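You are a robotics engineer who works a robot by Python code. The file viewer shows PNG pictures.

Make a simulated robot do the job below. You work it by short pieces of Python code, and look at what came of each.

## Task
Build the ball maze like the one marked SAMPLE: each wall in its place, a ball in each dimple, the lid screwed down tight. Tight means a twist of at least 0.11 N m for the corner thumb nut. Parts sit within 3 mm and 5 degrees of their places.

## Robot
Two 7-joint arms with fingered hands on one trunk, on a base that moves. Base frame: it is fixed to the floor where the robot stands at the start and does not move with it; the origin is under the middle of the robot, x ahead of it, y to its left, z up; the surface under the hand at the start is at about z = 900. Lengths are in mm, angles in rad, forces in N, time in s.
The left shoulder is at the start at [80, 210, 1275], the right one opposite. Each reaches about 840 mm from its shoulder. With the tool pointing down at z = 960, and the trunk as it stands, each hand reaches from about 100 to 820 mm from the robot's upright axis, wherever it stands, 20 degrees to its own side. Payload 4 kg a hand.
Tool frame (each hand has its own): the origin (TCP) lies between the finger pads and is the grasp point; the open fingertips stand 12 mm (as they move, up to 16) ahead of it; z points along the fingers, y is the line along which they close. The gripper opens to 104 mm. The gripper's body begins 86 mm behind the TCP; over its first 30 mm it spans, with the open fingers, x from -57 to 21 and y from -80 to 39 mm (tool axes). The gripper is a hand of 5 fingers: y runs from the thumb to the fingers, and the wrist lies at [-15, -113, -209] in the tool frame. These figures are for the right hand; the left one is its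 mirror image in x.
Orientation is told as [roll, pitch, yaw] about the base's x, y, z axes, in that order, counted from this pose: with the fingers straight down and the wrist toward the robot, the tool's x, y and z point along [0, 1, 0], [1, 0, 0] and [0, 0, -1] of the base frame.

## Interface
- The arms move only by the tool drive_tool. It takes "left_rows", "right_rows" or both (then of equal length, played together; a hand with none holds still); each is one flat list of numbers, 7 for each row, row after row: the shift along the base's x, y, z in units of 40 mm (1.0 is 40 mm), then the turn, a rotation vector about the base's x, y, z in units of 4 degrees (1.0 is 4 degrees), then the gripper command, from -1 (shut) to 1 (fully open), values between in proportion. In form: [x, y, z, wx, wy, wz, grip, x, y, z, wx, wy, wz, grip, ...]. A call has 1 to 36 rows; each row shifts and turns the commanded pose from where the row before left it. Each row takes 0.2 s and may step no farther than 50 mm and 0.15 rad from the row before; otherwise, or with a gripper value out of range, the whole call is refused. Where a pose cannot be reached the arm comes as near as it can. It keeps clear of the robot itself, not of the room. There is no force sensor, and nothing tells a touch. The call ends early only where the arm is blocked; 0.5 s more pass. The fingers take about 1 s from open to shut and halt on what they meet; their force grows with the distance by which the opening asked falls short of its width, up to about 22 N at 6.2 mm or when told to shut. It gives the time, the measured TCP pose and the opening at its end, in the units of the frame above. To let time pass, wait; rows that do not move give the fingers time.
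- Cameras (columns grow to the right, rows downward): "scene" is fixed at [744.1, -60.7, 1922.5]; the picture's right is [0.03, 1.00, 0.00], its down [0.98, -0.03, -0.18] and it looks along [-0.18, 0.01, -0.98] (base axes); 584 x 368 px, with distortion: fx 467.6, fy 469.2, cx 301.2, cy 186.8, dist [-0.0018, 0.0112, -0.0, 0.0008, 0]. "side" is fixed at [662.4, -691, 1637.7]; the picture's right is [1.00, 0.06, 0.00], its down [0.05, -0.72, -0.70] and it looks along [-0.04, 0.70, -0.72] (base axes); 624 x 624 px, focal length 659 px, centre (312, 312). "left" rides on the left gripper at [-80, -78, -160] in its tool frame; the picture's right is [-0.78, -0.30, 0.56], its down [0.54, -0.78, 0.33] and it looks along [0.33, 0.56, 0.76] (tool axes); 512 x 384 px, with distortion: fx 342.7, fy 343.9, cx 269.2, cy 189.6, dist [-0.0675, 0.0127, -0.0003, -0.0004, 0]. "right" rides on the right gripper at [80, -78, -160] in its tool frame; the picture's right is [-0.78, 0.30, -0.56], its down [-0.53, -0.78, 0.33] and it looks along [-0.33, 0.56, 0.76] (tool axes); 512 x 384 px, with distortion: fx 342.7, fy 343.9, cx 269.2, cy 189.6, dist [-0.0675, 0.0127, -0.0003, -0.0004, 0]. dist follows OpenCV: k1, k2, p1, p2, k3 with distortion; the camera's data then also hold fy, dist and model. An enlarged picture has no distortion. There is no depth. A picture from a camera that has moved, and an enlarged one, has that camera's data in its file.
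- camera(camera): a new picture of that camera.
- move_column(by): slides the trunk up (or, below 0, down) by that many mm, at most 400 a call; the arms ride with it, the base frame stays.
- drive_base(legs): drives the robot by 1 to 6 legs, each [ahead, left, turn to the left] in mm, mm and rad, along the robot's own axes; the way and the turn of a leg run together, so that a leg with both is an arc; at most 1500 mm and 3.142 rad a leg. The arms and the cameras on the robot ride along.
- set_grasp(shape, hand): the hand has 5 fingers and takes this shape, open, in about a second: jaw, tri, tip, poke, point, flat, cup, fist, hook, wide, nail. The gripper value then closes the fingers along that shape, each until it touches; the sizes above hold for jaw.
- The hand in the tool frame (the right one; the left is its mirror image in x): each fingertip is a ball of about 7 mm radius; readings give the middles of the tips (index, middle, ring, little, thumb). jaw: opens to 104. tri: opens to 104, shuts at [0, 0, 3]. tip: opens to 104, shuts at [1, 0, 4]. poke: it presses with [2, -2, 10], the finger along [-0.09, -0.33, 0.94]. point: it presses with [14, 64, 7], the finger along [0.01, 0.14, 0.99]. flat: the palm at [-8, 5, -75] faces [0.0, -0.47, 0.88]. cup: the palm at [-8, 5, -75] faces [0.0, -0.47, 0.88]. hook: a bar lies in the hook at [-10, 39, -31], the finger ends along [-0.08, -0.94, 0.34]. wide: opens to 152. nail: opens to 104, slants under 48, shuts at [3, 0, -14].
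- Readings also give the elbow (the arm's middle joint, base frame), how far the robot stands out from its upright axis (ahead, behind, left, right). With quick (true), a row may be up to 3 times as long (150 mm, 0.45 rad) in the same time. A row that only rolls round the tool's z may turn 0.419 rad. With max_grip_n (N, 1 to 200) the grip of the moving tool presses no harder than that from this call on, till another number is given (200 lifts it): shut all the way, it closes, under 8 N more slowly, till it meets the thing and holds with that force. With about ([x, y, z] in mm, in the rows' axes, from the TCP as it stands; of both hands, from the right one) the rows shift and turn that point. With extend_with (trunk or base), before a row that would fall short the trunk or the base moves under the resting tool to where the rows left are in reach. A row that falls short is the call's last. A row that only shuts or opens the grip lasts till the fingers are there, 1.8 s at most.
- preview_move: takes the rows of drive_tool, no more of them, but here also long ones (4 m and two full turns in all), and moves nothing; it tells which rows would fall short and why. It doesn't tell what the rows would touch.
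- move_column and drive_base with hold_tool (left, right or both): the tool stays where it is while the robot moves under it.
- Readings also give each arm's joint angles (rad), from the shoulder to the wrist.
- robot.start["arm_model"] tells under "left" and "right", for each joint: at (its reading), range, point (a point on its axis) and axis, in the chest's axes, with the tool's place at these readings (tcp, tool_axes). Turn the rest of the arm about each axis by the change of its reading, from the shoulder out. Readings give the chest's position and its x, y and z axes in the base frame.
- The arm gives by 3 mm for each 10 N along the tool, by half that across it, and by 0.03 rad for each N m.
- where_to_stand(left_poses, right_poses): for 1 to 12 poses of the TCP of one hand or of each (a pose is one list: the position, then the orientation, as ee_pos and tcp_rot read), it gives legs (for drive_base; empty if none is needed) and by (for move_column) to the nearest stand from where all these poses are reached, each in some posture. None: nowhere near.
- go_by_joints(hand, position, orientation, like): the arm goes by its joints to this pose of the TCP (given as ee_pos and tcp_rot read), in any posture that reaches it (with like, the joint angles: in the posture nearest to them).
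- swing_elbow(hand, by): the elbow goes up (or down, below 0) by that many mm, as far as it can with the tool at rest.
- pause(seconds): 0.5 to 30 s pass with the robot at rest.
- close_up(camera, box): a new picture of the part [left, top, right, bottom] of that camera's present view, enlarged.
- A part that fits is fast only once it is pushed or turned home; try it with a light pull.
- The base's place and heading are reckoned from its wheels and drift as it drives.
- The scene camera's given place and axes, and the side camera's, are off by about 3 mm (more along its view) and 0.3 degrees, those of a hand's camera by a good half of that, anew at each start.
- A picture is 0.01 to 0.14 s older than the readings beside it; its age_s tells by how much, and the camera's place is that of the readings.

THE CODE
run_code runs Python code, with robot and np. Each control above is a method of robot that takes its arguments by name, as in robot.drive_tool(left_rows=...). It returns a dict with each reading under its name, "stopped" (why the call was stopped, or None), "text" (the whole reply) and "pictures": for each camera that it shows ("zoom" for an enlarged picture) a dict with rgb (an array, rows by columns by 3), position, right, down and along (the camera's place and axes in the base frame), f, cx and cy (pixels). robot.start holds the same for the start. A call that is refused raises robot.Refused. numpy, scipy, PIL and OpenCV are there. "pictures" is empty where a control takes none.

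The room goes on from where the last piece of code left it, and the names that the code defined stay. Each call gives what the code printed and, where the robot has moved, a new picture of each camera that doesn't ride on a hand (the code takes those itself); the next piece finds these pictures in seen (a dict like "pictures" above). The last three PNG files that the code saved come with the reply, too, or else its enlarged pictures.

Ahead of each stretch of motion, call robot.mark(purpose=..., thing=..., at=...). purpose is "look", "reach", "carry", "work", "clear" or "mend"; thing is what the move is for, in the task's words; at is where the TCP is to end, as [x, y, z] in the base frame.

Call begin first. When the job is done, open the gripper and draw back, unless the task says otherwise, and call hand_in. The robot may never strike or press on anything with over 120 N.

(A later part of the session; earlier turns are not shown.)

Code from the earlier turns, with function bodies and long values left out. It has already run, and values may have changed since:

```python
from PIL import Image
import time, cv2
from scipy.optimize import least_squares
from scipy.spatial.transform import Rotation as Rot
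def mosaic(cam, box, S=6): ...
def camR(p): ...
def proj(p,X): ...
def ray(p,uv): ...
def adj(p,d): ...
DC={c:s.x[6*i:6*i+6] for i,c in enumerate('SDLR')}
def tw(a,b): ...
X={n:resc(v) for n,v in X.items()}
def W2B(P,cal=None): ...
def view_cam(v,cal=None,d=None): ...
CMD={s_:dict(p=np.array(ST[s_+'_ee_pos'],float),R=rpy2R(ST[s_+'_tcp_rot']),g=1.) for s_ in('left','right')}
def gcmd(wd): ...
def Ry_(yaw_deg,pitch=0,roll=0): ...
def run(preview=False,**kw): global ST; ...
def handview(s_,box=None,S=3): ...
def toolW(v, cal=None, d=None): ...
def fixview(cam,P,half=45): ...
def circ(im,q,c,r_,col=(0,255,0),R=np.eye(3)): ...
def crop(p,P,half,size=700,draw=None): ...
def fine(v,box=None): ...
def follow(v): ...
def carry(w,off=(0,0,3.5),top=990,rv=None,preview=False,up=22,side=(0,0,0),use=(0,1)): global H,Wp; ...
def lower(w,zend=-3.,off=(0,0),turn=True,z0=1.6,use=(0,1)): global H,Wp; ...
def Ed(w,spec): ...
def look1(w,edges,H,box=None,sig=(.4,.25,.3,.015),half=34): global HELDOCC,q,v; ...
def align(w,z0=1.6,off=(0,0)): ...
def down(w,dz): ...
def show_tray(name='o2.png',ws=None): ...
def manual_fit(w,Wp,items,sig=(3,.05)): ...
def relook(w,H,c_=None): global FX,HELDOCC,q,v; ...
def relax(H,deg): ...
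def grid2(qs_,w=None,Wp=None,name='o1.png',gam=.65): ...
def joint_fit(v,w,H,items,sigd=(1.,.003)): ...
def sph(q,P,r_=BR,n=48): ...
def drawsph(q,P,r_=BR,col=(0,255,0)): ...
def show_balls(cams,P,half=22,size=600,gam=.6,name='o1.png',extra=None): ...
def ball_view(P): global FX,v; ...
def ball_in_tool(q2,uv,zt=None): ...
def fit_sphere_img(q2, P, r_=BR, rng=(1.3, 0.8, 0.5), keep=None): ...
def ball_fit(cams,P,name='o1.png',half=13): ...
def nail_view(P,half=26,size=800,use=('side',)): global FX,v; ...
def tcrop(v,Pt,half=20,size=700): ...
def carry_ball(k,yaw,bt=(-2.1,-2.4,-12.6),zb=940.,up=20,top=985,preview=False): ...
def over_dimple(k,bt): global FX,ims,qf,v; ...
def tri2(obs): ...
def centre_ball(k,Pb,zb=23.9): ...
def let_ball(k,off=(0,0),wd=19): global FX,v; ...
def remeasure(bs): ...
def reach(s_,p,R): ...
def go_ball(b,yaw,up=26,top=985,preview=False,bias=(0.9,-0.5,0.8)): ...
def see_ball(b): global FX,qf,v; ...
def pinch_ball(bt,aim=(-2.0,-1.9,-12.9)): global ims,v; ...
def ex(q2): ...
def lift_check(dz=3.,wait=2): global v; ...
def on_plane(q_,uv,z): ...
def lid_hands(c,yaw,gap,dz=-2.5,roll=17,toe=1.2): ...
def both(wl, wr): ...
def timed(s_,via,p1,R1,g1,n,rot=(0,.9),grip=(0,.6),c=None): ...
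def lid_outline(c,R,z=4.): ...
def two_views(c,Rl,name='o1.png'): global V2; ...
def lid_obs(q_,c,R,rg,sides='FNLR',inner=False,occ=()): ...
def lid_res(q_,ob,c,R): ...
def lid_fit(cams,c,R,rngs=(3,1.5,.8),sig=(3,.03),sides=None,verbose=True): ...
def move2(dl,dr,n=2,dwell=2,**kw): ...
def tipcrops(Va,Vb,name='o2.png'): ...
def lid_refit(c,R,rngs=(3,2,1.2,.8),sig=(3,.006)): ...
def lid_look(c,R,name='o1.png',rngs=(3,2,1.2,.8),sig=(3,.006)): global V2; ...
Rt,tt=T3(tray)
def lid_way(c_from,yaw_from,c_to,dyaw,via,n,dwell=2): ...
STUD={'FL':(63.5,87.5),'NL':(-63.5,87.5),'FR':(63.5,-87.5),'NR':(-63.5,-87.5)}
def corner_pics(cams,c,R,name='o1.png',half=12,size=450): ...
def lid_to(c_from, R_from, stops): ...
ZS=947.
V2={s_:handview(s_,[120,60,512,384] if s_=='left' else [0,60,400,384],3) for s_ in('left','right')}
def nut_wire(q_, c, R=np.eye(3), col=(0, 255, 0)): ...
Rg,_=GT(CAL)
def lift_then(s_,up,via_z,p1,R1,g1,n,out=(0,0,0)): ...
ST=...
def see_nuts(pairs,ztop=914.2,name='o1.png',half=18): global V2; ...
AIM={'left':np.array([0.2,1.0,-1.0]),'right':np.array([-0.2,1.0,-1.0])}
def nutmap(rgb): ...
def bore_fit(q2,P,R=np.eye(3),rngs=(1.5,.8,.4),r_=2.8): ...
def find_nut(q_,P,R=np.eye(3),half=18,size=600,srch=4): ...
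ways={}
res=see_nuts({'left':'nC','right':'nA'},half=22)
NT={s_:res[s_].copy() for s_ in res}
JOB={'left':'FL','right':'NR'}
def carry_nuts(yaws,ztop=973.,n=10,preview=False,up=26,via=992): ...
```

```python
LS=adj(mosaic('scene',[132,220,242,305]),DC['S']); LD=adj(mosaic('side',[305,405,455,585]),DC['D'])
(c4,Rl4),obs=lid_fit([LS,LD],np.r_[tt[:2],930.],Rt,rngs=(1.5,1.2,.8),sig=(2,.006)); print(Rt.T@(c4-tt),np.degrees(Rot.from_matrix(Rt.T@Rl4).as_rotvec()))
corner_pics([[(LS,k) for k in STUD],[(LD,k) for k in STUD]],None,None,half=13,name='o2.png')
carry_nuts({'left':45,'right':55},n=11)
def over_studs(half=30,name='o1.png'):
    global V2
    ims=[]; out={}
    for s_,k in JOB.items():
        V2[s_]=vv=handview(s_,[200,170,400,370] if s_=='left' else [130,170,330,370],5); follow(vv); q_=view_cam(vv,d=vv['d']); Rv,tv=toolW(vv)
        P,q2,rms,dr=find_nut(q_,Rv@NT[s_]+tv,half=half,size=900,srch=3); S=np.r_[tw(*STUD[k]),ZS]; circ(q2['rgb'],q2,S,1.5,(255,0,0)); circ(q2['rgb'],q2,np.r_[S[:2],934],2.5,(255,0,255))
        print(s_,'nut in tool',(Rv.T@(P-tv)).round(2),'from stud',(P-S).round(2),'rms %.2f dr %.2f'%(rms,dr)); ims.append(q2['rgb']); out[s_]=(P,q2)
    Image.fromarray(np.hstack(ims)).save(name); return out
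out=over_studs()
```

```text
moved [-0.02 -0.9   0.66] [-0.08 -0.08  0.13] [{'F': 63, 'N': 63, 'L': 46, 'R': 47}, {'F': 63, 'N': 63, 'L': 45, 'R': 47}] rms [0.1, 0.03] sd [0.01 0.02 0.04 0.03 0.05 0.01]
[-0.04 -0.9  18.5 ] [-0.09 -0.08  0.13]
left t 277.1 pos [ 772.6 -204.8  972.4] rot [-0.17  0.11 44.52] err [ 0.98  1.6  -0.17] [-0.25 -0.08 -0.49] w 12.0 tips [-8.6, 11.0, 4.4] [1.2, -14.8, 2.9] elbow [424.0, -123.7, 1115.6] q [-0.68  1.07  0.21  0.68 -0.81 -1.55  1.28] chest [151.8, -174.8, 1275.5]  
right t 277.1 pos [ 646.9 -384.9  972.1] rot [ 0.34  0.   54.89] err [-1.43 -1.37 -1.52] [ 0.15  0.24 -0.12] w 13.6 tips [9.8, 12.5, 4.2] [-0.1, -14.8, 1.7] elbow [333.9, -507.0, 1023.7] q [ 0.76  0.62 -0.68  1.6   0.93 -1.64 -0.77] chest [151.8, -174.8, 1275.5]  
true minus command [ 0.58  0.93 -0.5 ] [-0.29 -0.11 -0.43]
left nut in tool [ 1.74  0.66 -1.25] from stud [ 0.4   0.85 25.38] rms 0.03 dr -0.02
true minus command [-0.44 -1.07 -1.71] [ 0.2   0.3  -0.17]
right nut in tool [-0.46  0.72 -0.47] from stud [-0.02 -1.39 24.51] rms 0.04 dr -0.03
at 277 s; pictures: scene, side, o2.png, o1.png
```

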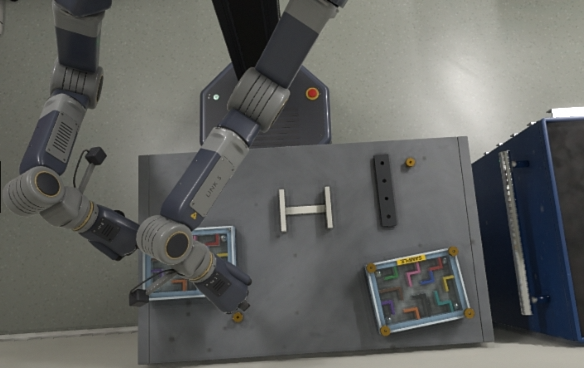

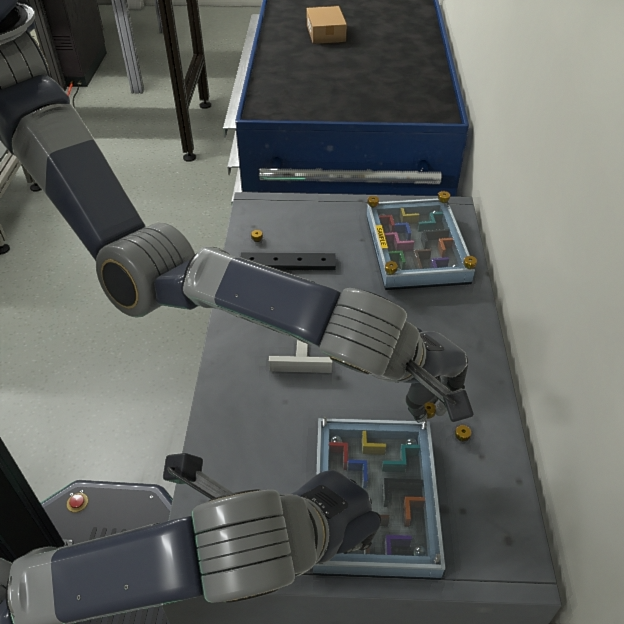

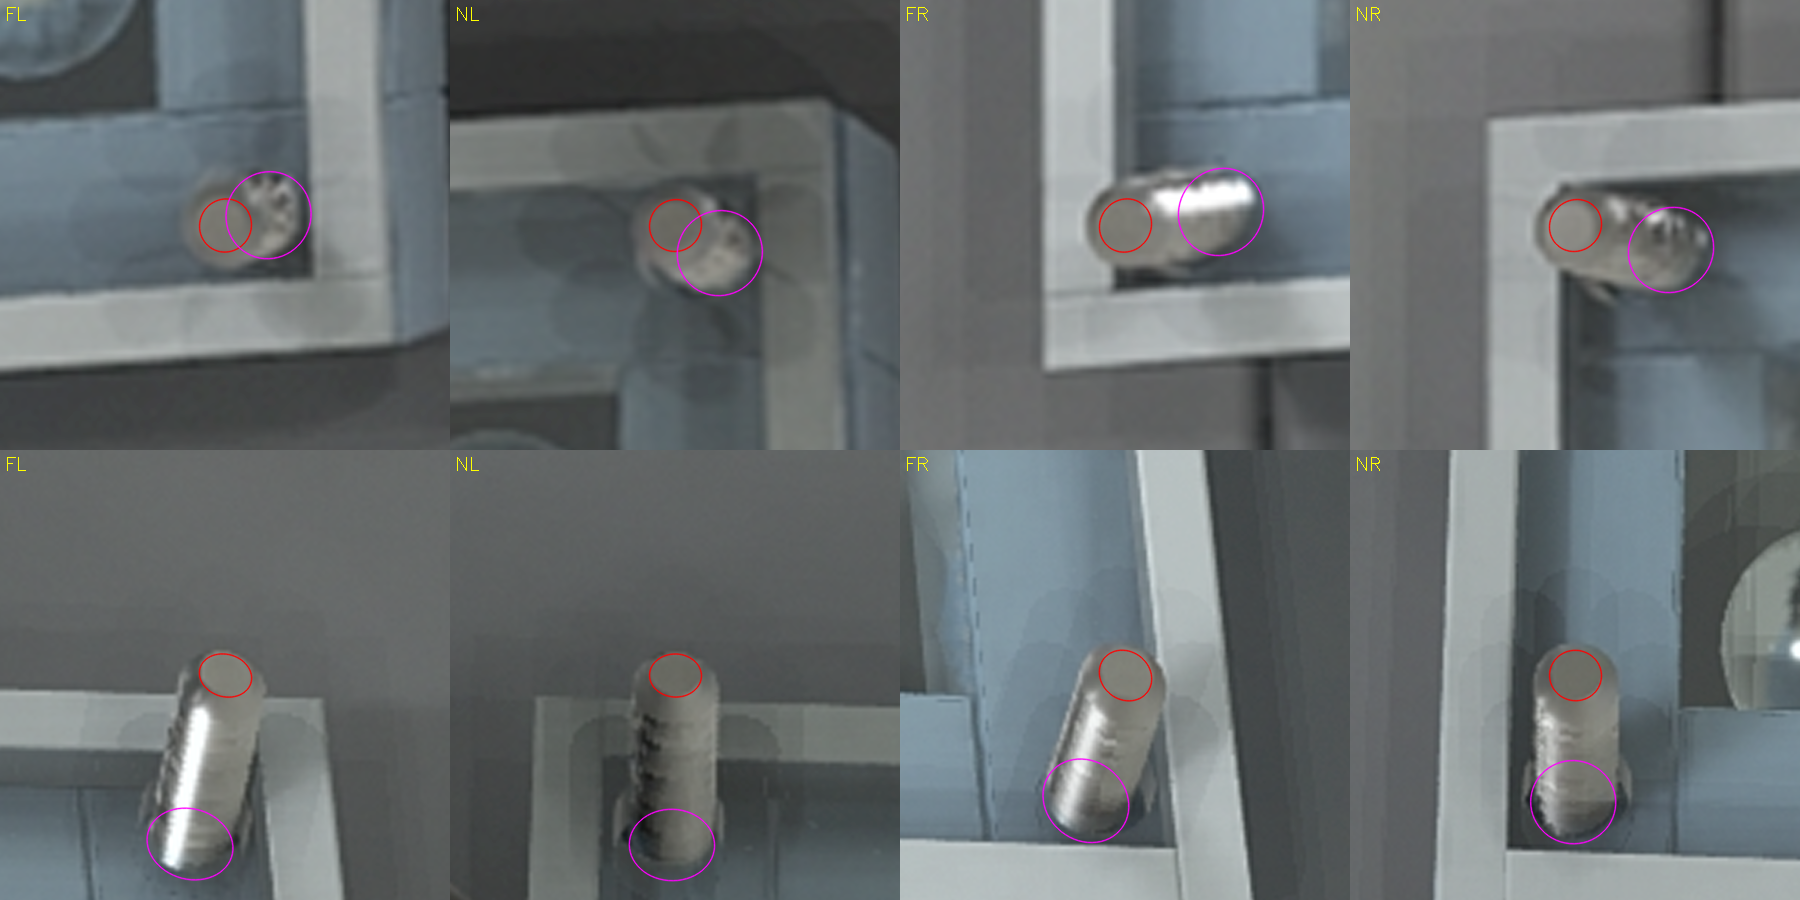

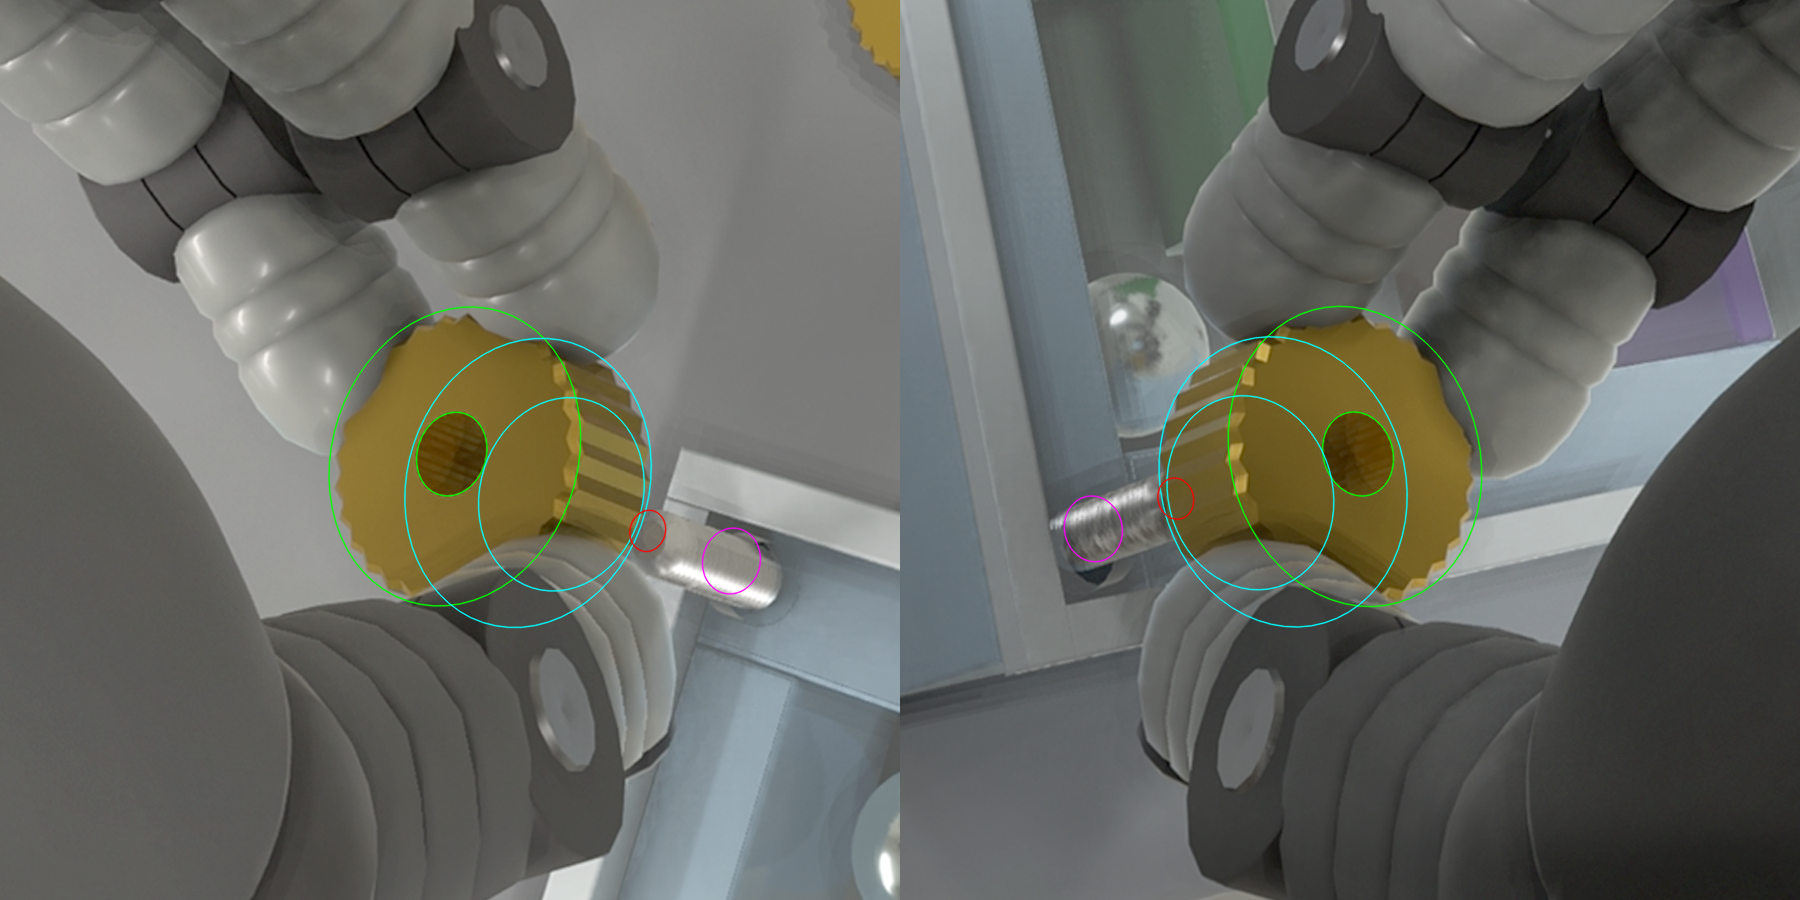

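```python
def loc_by_lid(vv,sides,sig=(.7,.002),box=None):
    q_=view_cam(vv,d=vv['d']); x=vv['d'].copy()
    for rg in(2.,1.2,.8):
        ob=lid_obs(view_cam(vv,d=x),c4,Rl4,rg,sides=sides)
        s=least_squares(lambda d:np.r_[np.arcsinh(lid_res(view_cam(vv,d=d),ob,c4,Rl4)/.15)*.5,d[:3]/sig[0],d[3:]/sig[1]],x,x_scale=[1,1,1,.003,.003,.003],loss='soft_l1'); x=s.x
    e=lid_res(view_cam(vv,d=x),ob,c4,Rl4); from collections import Counter
    print(vv['side'],'d',x[:3].round(2),np.degrees(x[3:]).round(2),dict(Counter(o[4] for o,e_ in zip(ob,e) if abs(e_)<.25)),'of',len(ob)); vv['d']=x; return ob,e
ims=[]
for s_,k in JOB.items():
    vb=handview(s_,[150,60,512,384] if s_=='left' else [0,60,380,384],3); ob,e=loc_by_lid(vb,'FNLR'); V2[s_]['d']=vb['d'].copy()
    q_=dict(view_cam(vb,d=vb['d'])); q_['rgb']=q_['rgb'].copy()
    for o,e_ in zip(ob,e): cv2.circle(q_['rgb'],tuple(np.round(o[1]).astype(int)),3,(0,255,0) if abs(e_)<.25 else (255,0,0),-1)
    S=np.r_[tw(*STUD[k]),ZS]; circ(q_['rgb'],q_,S,1.5,(255,0,0)); circ(q_['rgb'],q_,np.r_[S[:2],930],2.5,(255,0,255)); ims.append(q_['rgb'])
h=min(i.shape[0] for i in ims); Image.fromarray(np.hstack([i[:h] for i in ims])).save('o2.png')
PN={}
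for s_,k in JOB.items():
    vv=V2[s_]; Rv,tv=toolW(vv); P,q2,rms,dr=find_nut(view_cam(vv,d=vv['d']),Rv@NT[s_]+tv,srch=2); PN[s_]=P; print(s_,(Rv.T@(P-tv)).round(2),(P-np.r_[tw(*STUD[k]),ZS]).round(2))
q_=crop(fixview('side',PN['left']),PN['left']-[0,0,10],26,800); q_['rgb']=(255*(q_['rgb']/255.)**.65).astype(np.uint8); nut_wire(q_,PN['left']); Image.fromarray(q_['rgb']).save('o1.png')
def turn_way(s_,deg,dz=0.,g=None,step=12.,c=None,axis=None):
    c=c or CMD[s_]; g=c['g'] if g is None else g; n=int(np.ceil(abs(deg)/step)); A=c['p']+c['R']@NT[s_] if axis is None else axis; way=[]
    for i in range(1,n+1):
        Rd=Rot.from_rotvec(Rg.T@[0,0,np.radians(deg*i/n)]).as_matrix(); way.append((A+Rd@(c['p']-A)+[0,0,dz*i/n],Rd@c['R'],g,1))
    return way
run(preview=True,left=turn_way('left',-125,-15,step=8),right=turn_way('right',-125,-15,step=8))
```

```text
left d [0.61 0.24 0.16] [ 0.01 -0.02 -0.01] {'F': 39, 'L': 21} of 61
right d [-0.16  0.22  0.23] [-0.07 -0.06  0.07] {'F': 29, 'N': 54, 'R': 11} of 98
left [ 1.75  0.66 -1.25] [ 1.01  1.1  25.54]
right [-0.46  0.72 -0.47] [-0.19 -1.16 24.73]
16 rows: every row is in reach
left fingertips at the last pose, as now bent (base frame): [[763.0, -217.0, 955.0], [782.0, -216.0, 956.0], [796.0, -196.0, 1025.0], [806.0, -193.0, 1029.0], [769.0, -190.0, 956.0]]
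right fingertips at the last pose, as now bent (base frame): [[660.0, -391.0, 954.0], [643.0, -397.0, 954.0], [622.0, -387.0, 1024.0], [611.0, -390.0, 1028.0], [642.0, -369.0, 956.0]]
at 277 s; pictures: scene, side, o1.png
```

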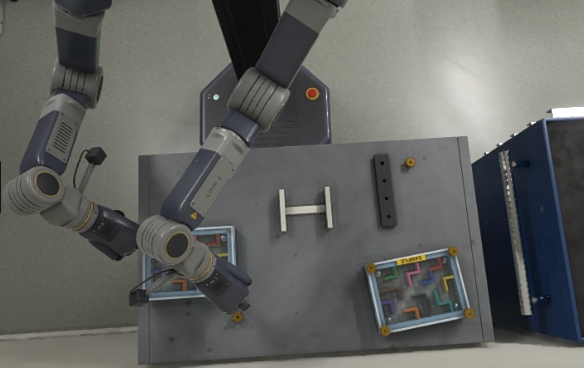

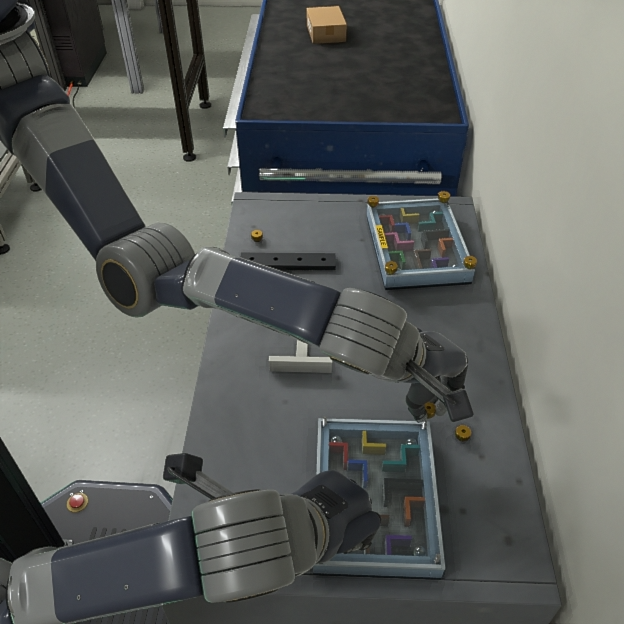

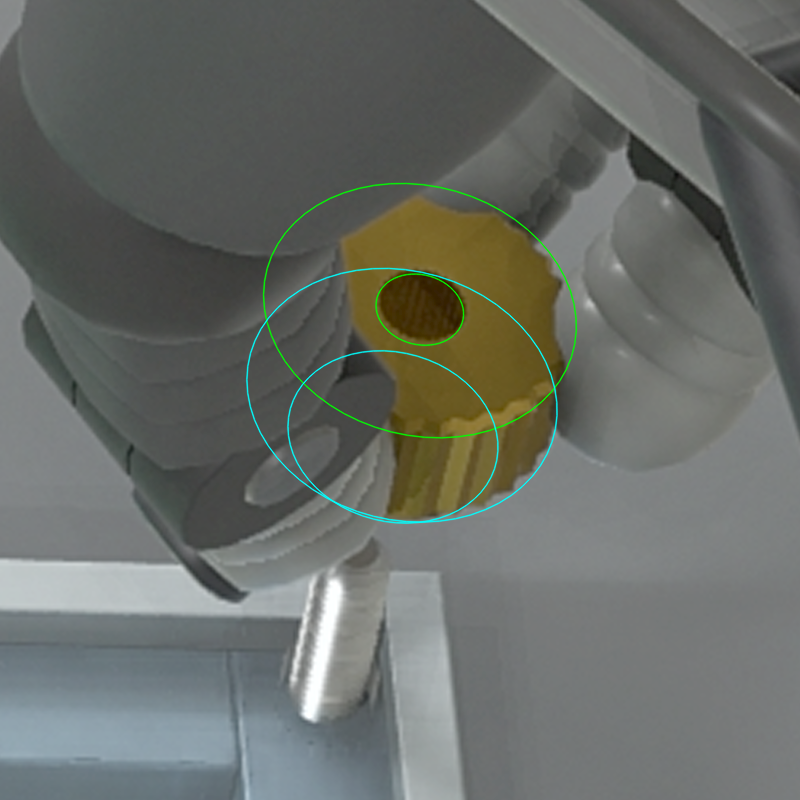

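```python
def set_on(PN,ztop,first=963.5):
    ways={}
    for s_,k in JOB.items():
        c=CMD[s_]; d=Rg.T@(np.r_[tw(*STUD[k]),ztop]-PN[s_]); p=c['p']+d; R=c['R']; a=p+[0,0,first-ztop]
        ways[s_]=([(a,R,-1,1),(a,R,-1,1)] if first>ztop else [])+[(p,R,-1,2),(p,R,-1,2)]
    robot.mark(purpose='carry',thing='thumb nuts',at=p.round(1).tolist()); run(**ways)
def nuts_now(name='o1.png',half=26,srch=2.5,show=True):
    ims=[]; PN={}
    for s_,k in JOB.items():
        V2[s_]=vv=handview(s_,[150,60,512,384] if s_=='left' else [0,60,380,384],3); loc_by_lid(vv,'FNLR'); follow(vv); Rv,tv=toolW(vv)
        qf=fine(vv,[225,200,345,320] if s_=='left' else [190,200,310,320])
        P,q2,rms,dr=find_nut(qf,Rv@NT[s_]+tv,half=half,size=800,srch=srch); PN[s_]=P; S=np.r_[tw(*STUD[k]),ZS]
        o,d=ray(qf,proj(qf,P)[0]); t=((S[:2]-o[:2])@d[:2])/(d[:2]@d[:2]); Pa=o+t*d
        print('  nut in tool',(Rv.T@(P-tv)).round(2),'from stud',(P-S).round(2),'| if on the stud axis: top z %.2f miss %.2f, in tool'%(Pa[2],np.linalg.norm(Pa[:2]-S[:2])),(Rv.T@(Pa-tv)).round(2),'rms %.2f dr %.2f'%(rms,dr))
        circ(q2['rgb'],q2,np.r_[S[:2],930],2.5,(255,0,255)); ims.append(q2['rgb'])
    if show: Image.fromarray(np.hstack(ims)).save(name)
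    return PN
for s_ in JOB: Rv,tv=toolW(V2[s_]); NT[s_]=Rv.T@(PN[s_]-tv)
set_on(PN,958.)
PN=nuts_now()
```

```text
left t 278.4 pos [ 771.9 -206.2  959.3] rot [-0.06  0.11 44.52] err [1.29 1.28 1.27] [-0.17  0.   -0.49] w 11.1 tips [-8.6, 11.0, 4.4] [-1.7, -13.9, 3.5] elbow [422.6, -124.5, 1112.0] q [-0.68  1.06  0.21  0.65 -0.81 -1.52  1.3 ] chest [151.7, -174.9, 1275.5]  
right t 278.4 pos [ 647.3 -383.4  958.5] rot [ 0.34  0.   54.89] err [-1.21 -1.04 -1.39] [ 0.15  0.24 -0.12] w 13.2 tips [9.8, 12.5, 4.2] [-0.1, -15.1, 2.9] elbow [334.4, -497.5, 1020.3] q [ 0.76  0.6  -0.69  1.59  0.92 -1.61 -0.8 ] chest [151.7, -174.9, 1275.5]  
left d [-0.18 -0.18 -0.13] [ 0.   -0.01 -0.04] {'F': 38, 'L': 16} of 56
true minus command [1.92 0.11 1.05] [-0.19 -0.06 -0.46]
  nut in tool [ 1.15  0.66 -0.99] from stud [ 1.15 -1.5  12.13] | if on the stud axis: top z 957.03 miss 1.16, in tool [2.21 1.71 1.11] rms 0.16 dr -0.04
right d [-0.62  0.07  0.04] [-0.03 -0.03  0.05] {'F': 25, 'N': 52, 'R': 10} of 87
true minus command [-0.83 -0.54 -0.99] [ 0.13  0.22 -0.07]
  nut in tool [-0.65  0.61 -0.47] from stud [-0.13  0.1  11.49] | if on the stud axis: top z 958.32 miss 0.12, in tool [-0.73  0.69 -0.3 ] rms 0.03 dr -0.00
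at 278 s; pictures: scene, side, o1.png
```

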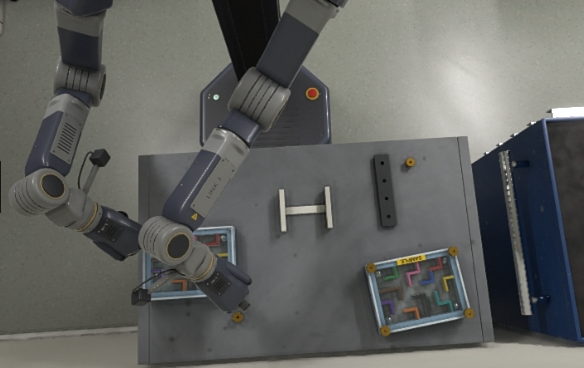

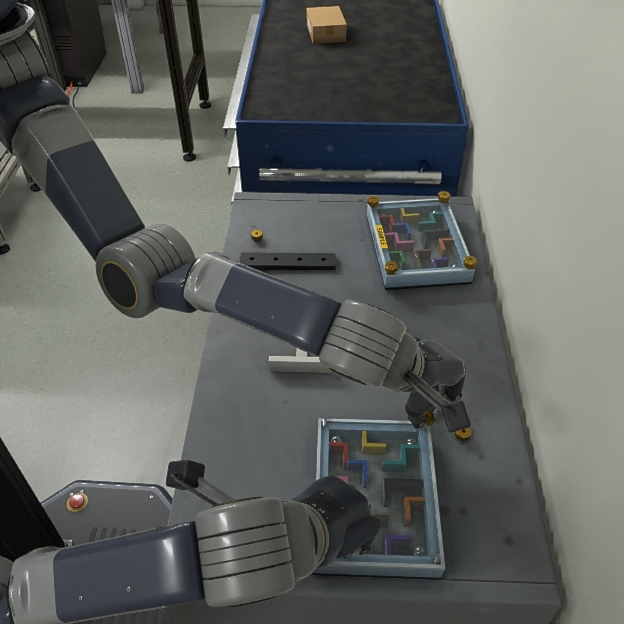

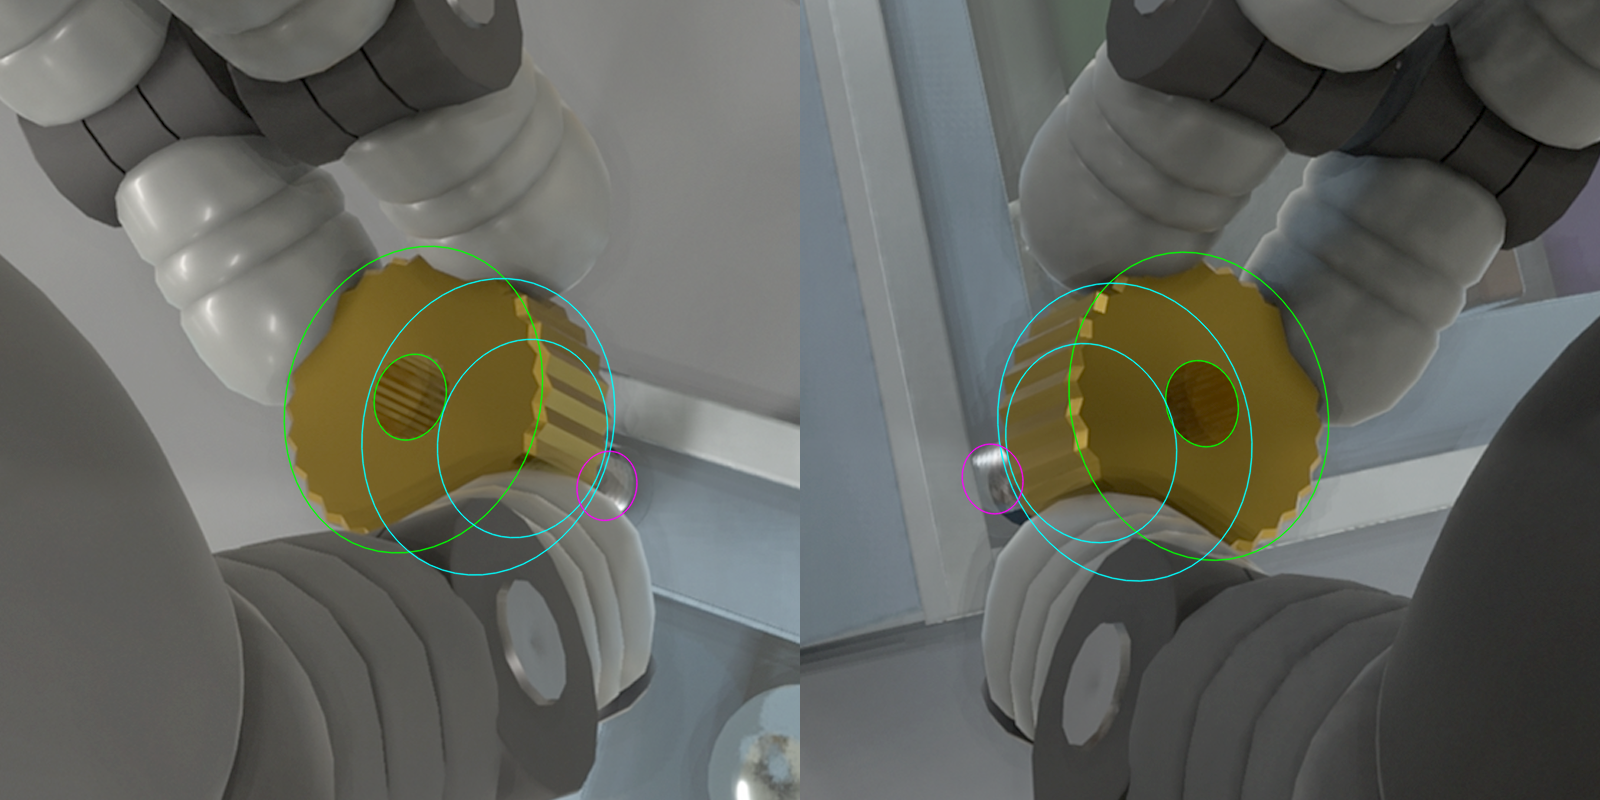

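```python
S=np.r_[tw(*STUD['FL']),ZS]; cam_=fixview('side',S)
P2,q2,rms,dr=find_nut(cam_,PN['left'],half=24,size=900,srch=2); print(P2-S,rms,dr); circ(q2['rgb'],q2,S,1.5,(255,0,0)); circ(q2['rgb'],q2,np.r_[S[:2],930],2.5,(255,0,255))
q3=crop(cam_,PN['left'],24,900); q3['rgb']=(255*(q3['rgb']/255.)**.6).astype(np.uint8)
Image.fromarray(np.hstack([q2['rgb'],q3['rgb']])).save('o1.png')
```

```text
[ 1.01 -1.43 12.21] 0.08093291635316255 -0.07334250863766423
at 278 s; pictures: o1.png
```

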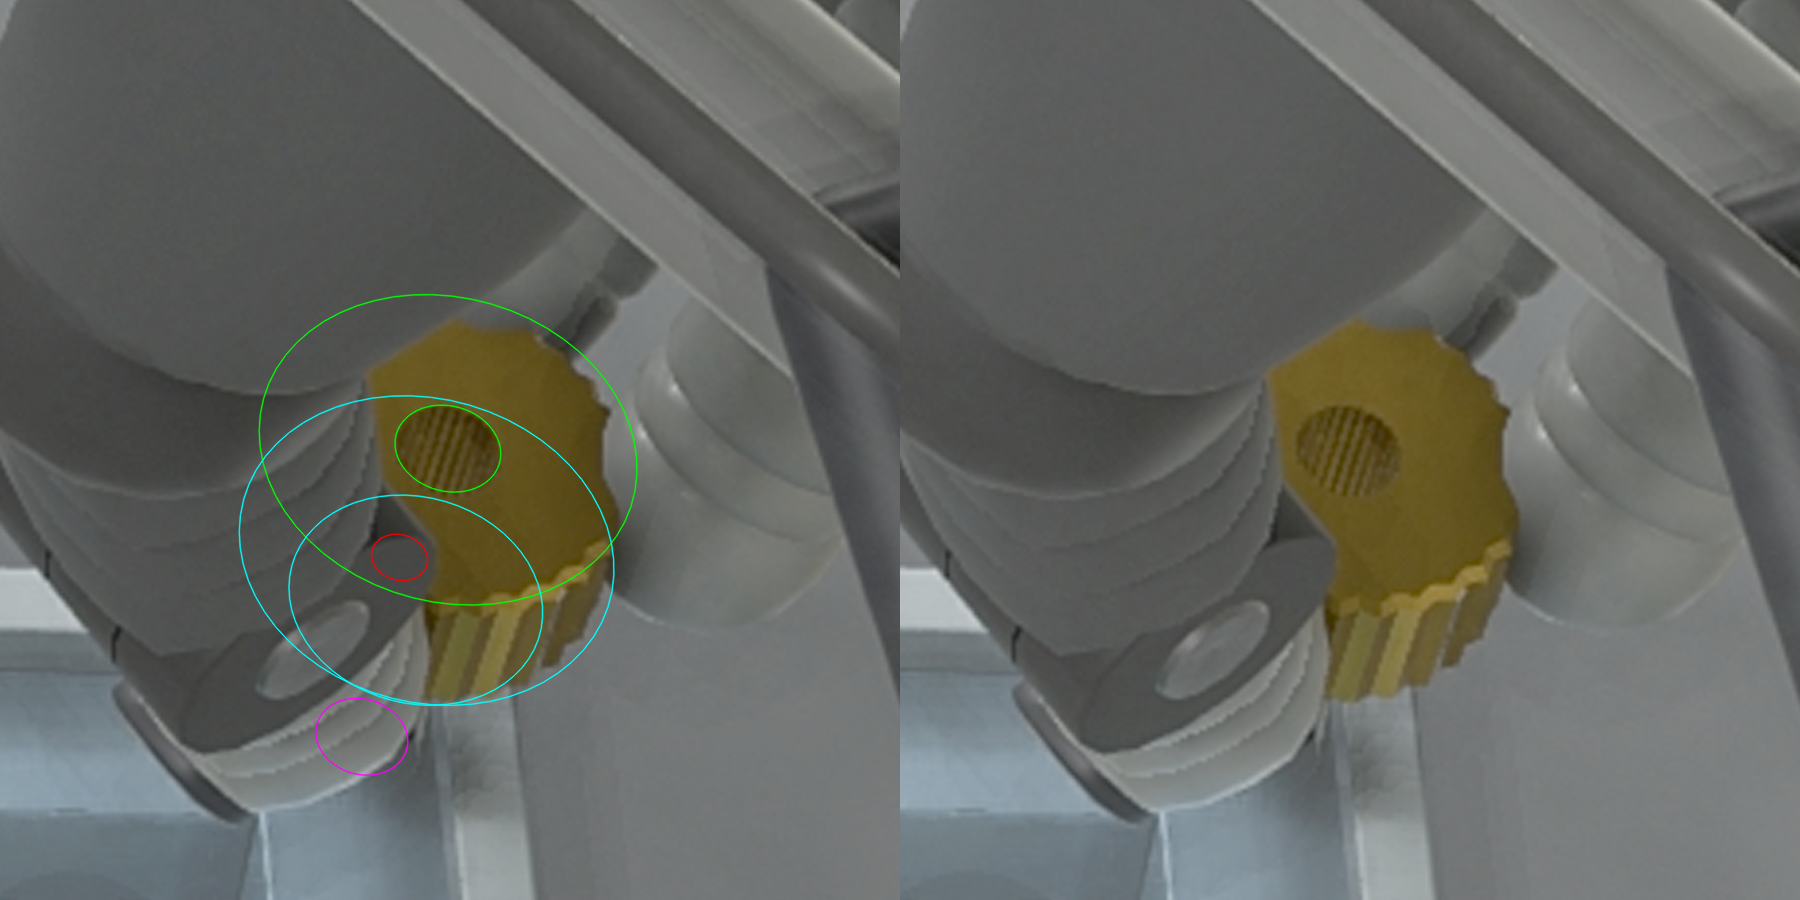

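```python
ways={}
for s_,d in(('left',(-1.2,1.5,0)),('right',(0.1,-0.1,0))):
    c=CMD[s_]; p=c['p']+d; R=c['R']; p2=p+[0,0,-3.]; ways[s_]=[(p,R,-1,1),(p,R,-1,1),(p2,R,-1,2),(p2,R,-1,2)]
robot.mark(purpose='work',thing='thumb nuts',at=p2.round(1).tolist()); run(**ways)
PN=nuts_now()
```

```text
left t 279.7 pos [ 770.7 -206.4  954.9] rot [-0.29  0.   44.52] err [ 1.29 -0.42 -0.13] [-0.25 -0.24 -0.49] w 13.3 tips [-8.6, 11.0, 4.4] [0.3, -13.5, 2.3] elbow [418.6, -124.7, 1112.5] q [-0.68  1.05  0.21  0.66 -0.81 -1.52  1.3 ] chest [151.6, -174.9, 1274.8]  
right t 279.7 pos [ 648.2 -383.7  956.7] rot [ 0.4   0.   54.83] err [-0.41 -1.24 -0.19] [ 0.18  0.29 -0.18] w 11.8 tips [9.8, 12.5, 4.2] [-0.1, -15.1, 2.9] elbow [334.7, -499.5, 1017.4] q [ 0.76  0.59 -0.69  1.58  0.92 -1.6  -0.8 ] chest [151.6, -174.9, 1274.8]  
left d [1.19 1.16 0.53] [ 0.01 -0.   -0.06] {'F': 37, 'L': 16} of 56
true minus command [2.01 0.16 1.27] [-0.28 -0.18 -0.47]
  nut in tool [ 1.51  1.19 -1.54] from stud [0.17 0.7  9.89] | if on the stud axis: top z 957.87 miss 0.16, in tool [ 1.02  0.7  -2.51] rms 0.05 dr -0.06
right d [-0.18 -0.37 -0.01] [-0.04 -0.01  0.04] {'F': 25, 'N': 51, 'R': 7} of 85
true minus command [-0.82 -0.87  0.16] [ 0.11  0.34 -0.11]
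  nut in tool [-0.57  0.53 -0.38] from stud [-0.13 -0.34  9.54] | if on the stud axis: top z 956.28 miss 0.32, in tool [-0.7   0.66 -0.12] rms 0.04 dr 0.00
at 280 s; pictures: scene, side, o1.png
```

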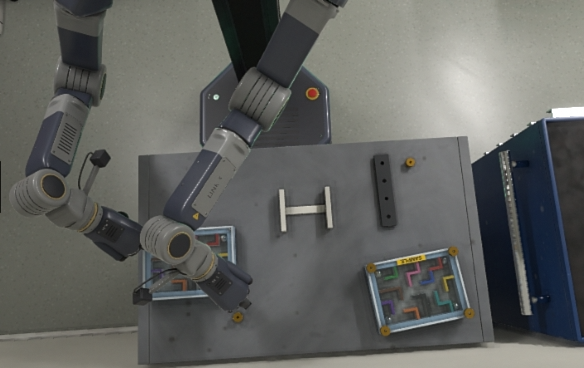

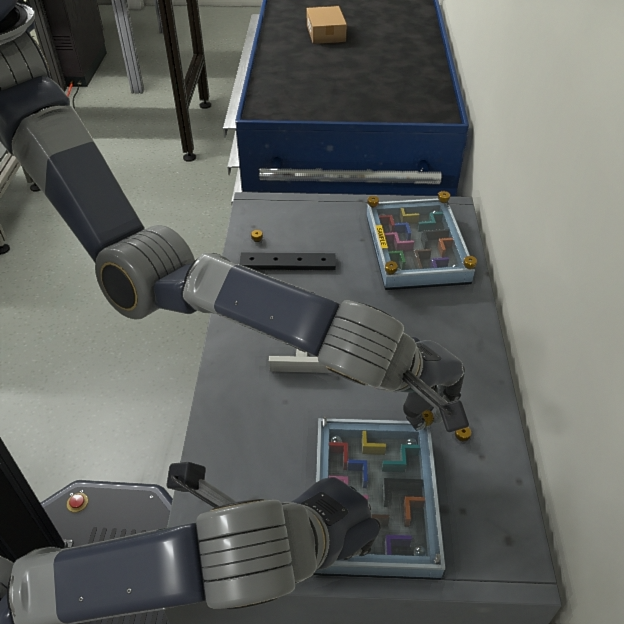

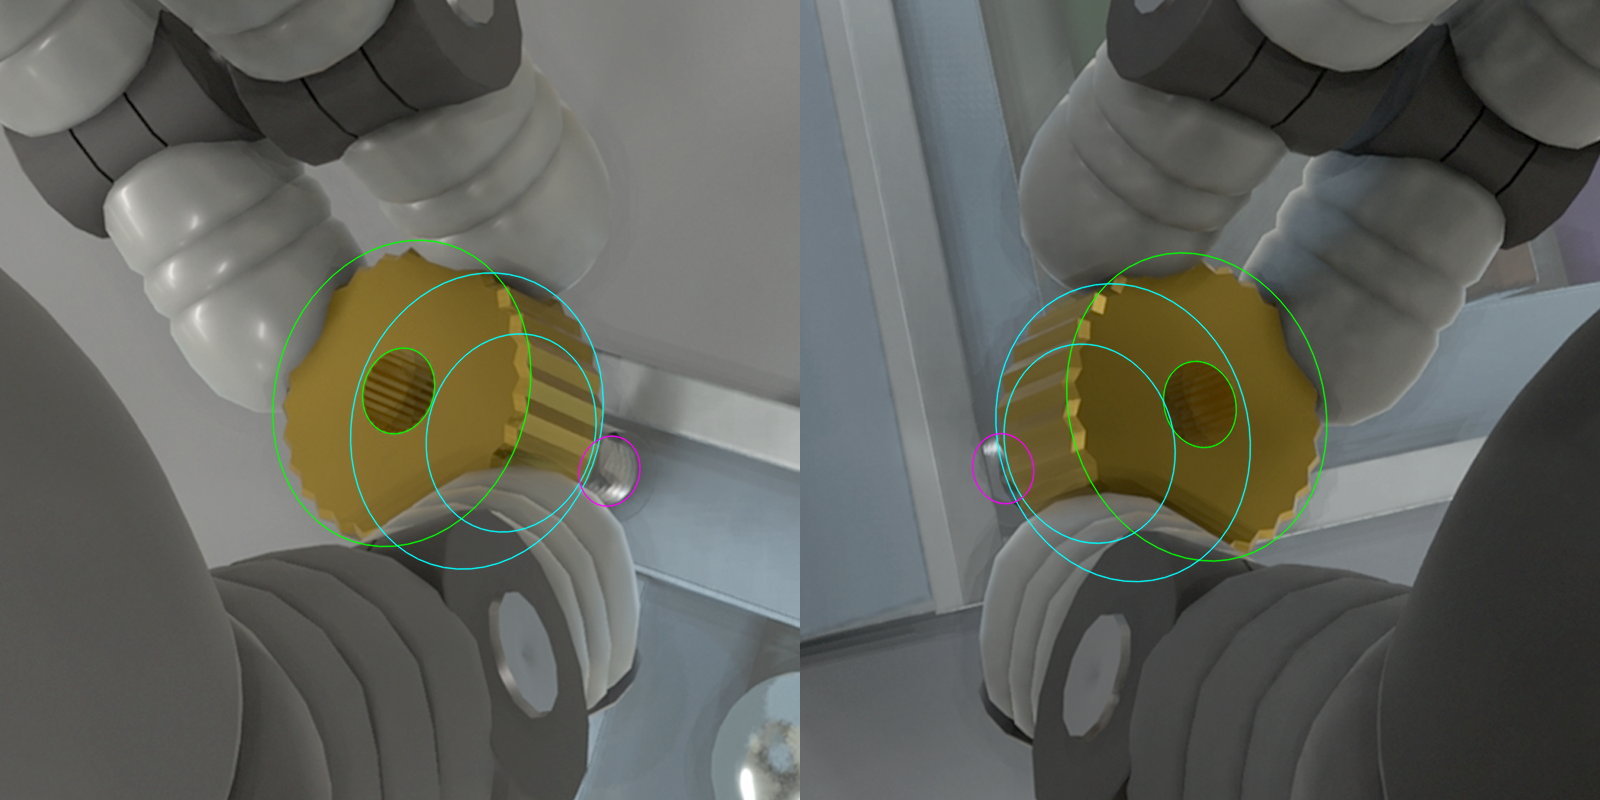

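```python
import inspect
robot.mark(purpose='work',thing='thumb nuts',at=[round(float(x),1) for x in CMD['right']['p']])
ways={s_:turn_way(s_,-60,-1.0,step=7.6) for s_ in JOB}
run(**ways,max_grip_n=12)
print(ST['left_fingertips'],ST['right_fingertips'])
PN=nuts_now()
```

```text
left t 281.8 pos [ 770.  -206.2  955.1] rot [ -0.17  -0.06 -15.58] err [ 2.45 -0.4   1.07] [-0.23 -0.05 -0.59] w 11.4 tips [-8.6, 11.0, 4.4] [0.7, -12.9, 3.6] elbow [397.6, -70.2, 1052.7] q [-0.56  0.8   0.25  1.12 -0.22 -1.25  0.06] chest [152.0, -172.9, 1274.8]  
right t 281.8 pos [ 648.2 -383.   954.8] rot [-0.06 -0.23 -5.21] err [-0.51 -1.39 -1.09] [-0.12 -0.26 -0.22] w 12.9 tips [9.8, 12.5, 4.2] [1.5, -14.3, 2.3] elbow [293.2, -446.4, 986.5] q [ 0.62  0.36 -0.73  1.88  0.09 -1.51  0.27] chest [152.0, -172.9, 1274.8]  
[[-8.6, 11.0, 4.4], [8.9, 13.8, 3.7], [25.8, -4.0, -65.7], [37.2, -4.6, -69.8], [0.7, -12.9, 3.6]] [[9.8, 12.5, 4.2], [-9.1, 11.7, 2.7], [-24.8, -3.3, -65.5], [-36.6, -6.3, -70.0], [1.5, -14.3, 2.3]]
left d [-0.23  1.5   0.09] [-0.02  0.01  0.01] {'F': 47, 'L': 23} of 72
true minus command [2.35 0.25 0.81] [-0.3   0.01 -0.53]
  nut in tool [ 1.86  0.75 -1.36] from stud [0.08 0.66 8.26] | if on the stud axis: top z 955.82 miss 0.53, in tool [ 1.58  0.47 -1.91] rms 0.06 dr -0.09
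right d [-1.28 -0.02  1.67] [-0.   -0.08  0.06] {'F': 22, 'N': 37, 'R': 24} of 85
true minus command [-1.68 -0.26  0.77] [-0.05 -0.32 -0.2 ]
  nut in tool [-0.21  0.94 -0.52] from stud [-0.75  0.71  9.3 ] | if on the stud axis: top z 954.84 miss 0.13, in tool [-0.94  1.64  0.95] rms 0.04 dr 0.00
at 282 s; pictures: scene, side, o1.png
```

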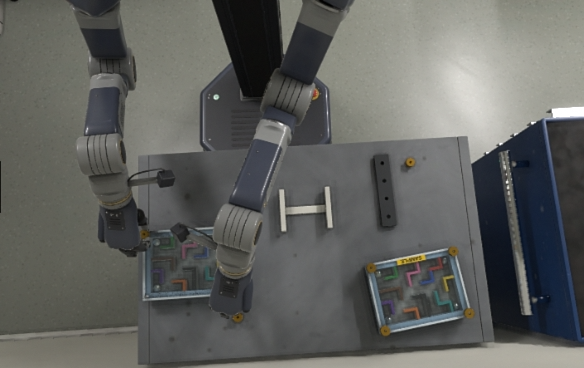

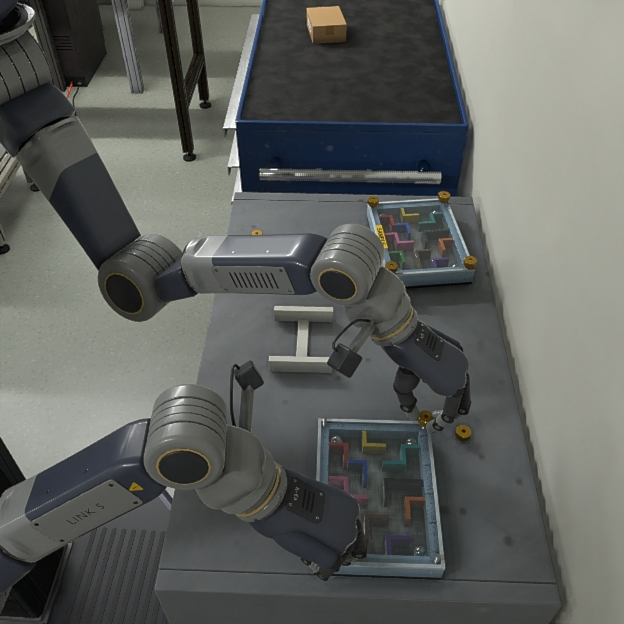

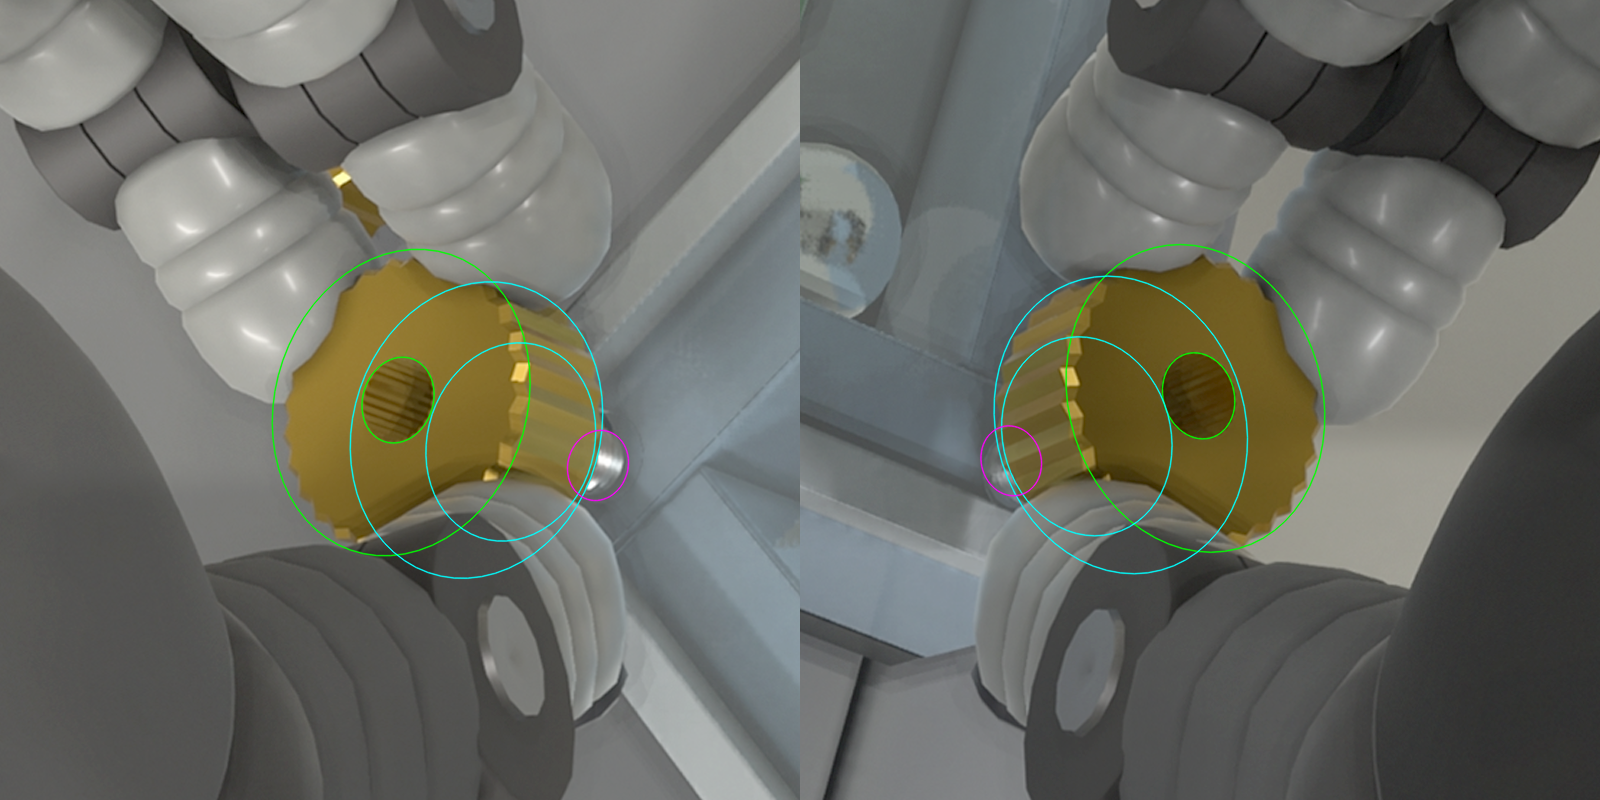

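```python
ways={}
for s_,fix in (('left',np.array([1.0,0,0])),('right',np.array([-0.3,-0.3,0]))):
    w_=turn_way(s_,-65,-2.5,step=7.3); n=len(w_)
    ways[s_]=[(p+fix*(i+1)/n,R,g,k) for i,(p,R,g,k) in enumerate(w_)]
run(**ways,max_grip_n=12)
print(ST['left_fingertips'],ST['right_fingertips'])
PN=nuts_now()
print({k:v for k,v in ST.items() if 'allow' in k})
```

```text
left t 284.2 pos [ 770.1 -202.9  951.4] rot [ -0.52   0.06 -80.21] err [ 2.3   1.03 -0.13] [-0.08  0.48 -0.22] w 11.2 tips [-8.6, 11.0, 4.4] [-0.4, -14.3, 3.4] elbow [471.2, -41.9, 1110.9] q [-0.3   1.07  0.2   0.61  0.43 -1.45 -1.23] chest [154.1, -173.3, 1274.5]  
right t 284.2 pos [ 649.2 -381.8  954.5] rot [ -0.06   0.23 -69.84] err [-0.08 -0.21  1.11] [0.15 0.09 0.15] w 13.0 tips [7.9, 12.1, 4.6] [0.2, -14.5, 1.8] elbow [366.2, -396.7, 1004.6] q [ 0.06  0.53 -0.45  1.58 -0.47 -2.01  1.35] chest [154.1, -173.3, 1274.5]  
[[-8.6, 11.0, 4.4], [10.4, 13.8, 3.9], [25.8, -4.0, -65.7], [37.2, -4.6, -69.8], [-0.4, -14.3, 3.4]] [[7.9, 12.1, 4.6], [-9.1, 11.7, 2.7], [-24.8, -3.3, -65.5], [-36.6, -6.3, -70.0], [0.2, -14.5, 1.8]]
left d [-0.94 -0.52  0.39] [-0.01 -0.01 -0.09] {'F': 39, 'N': 14, 'L': 40} of 97
true minus command [0.63 0.07 0.62] [-0.03  0.48 -0.31]
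  nut in tool [ 1.7   1.92 -2.15] from stud [-0.59 -0.87  6.35] | if on the stud axis: top z 953.40 miss 1.05, in tool [ 1.68  1.89 -2.2 ] rms 0.21 dr -0.07
right d [-0.14 -0.01 -0.68] [-0.01  0.05  0.01] {'F': 19, 'N': 20, 'R': 37} of 81
true minus command [-0.14 -0.4  -0.01] [0.13 0.08 0.15]
  nut in tool [-3.66 -0.73 -0.8 ] from stud [-3.24  0.31  6.3 ] | if on the stud axis: top z 955.07 miss 3.01, in tool [-2.74 -1.57 -2.56] rms 0.21 dr 0.04
{"left joints allow a turn about the tool's z of": [0.349, -1.745], "right joints allow a turn about the tool's z of": [0.0, -4.712]}
at 284 s; pictures: scene, side, o1.png
```

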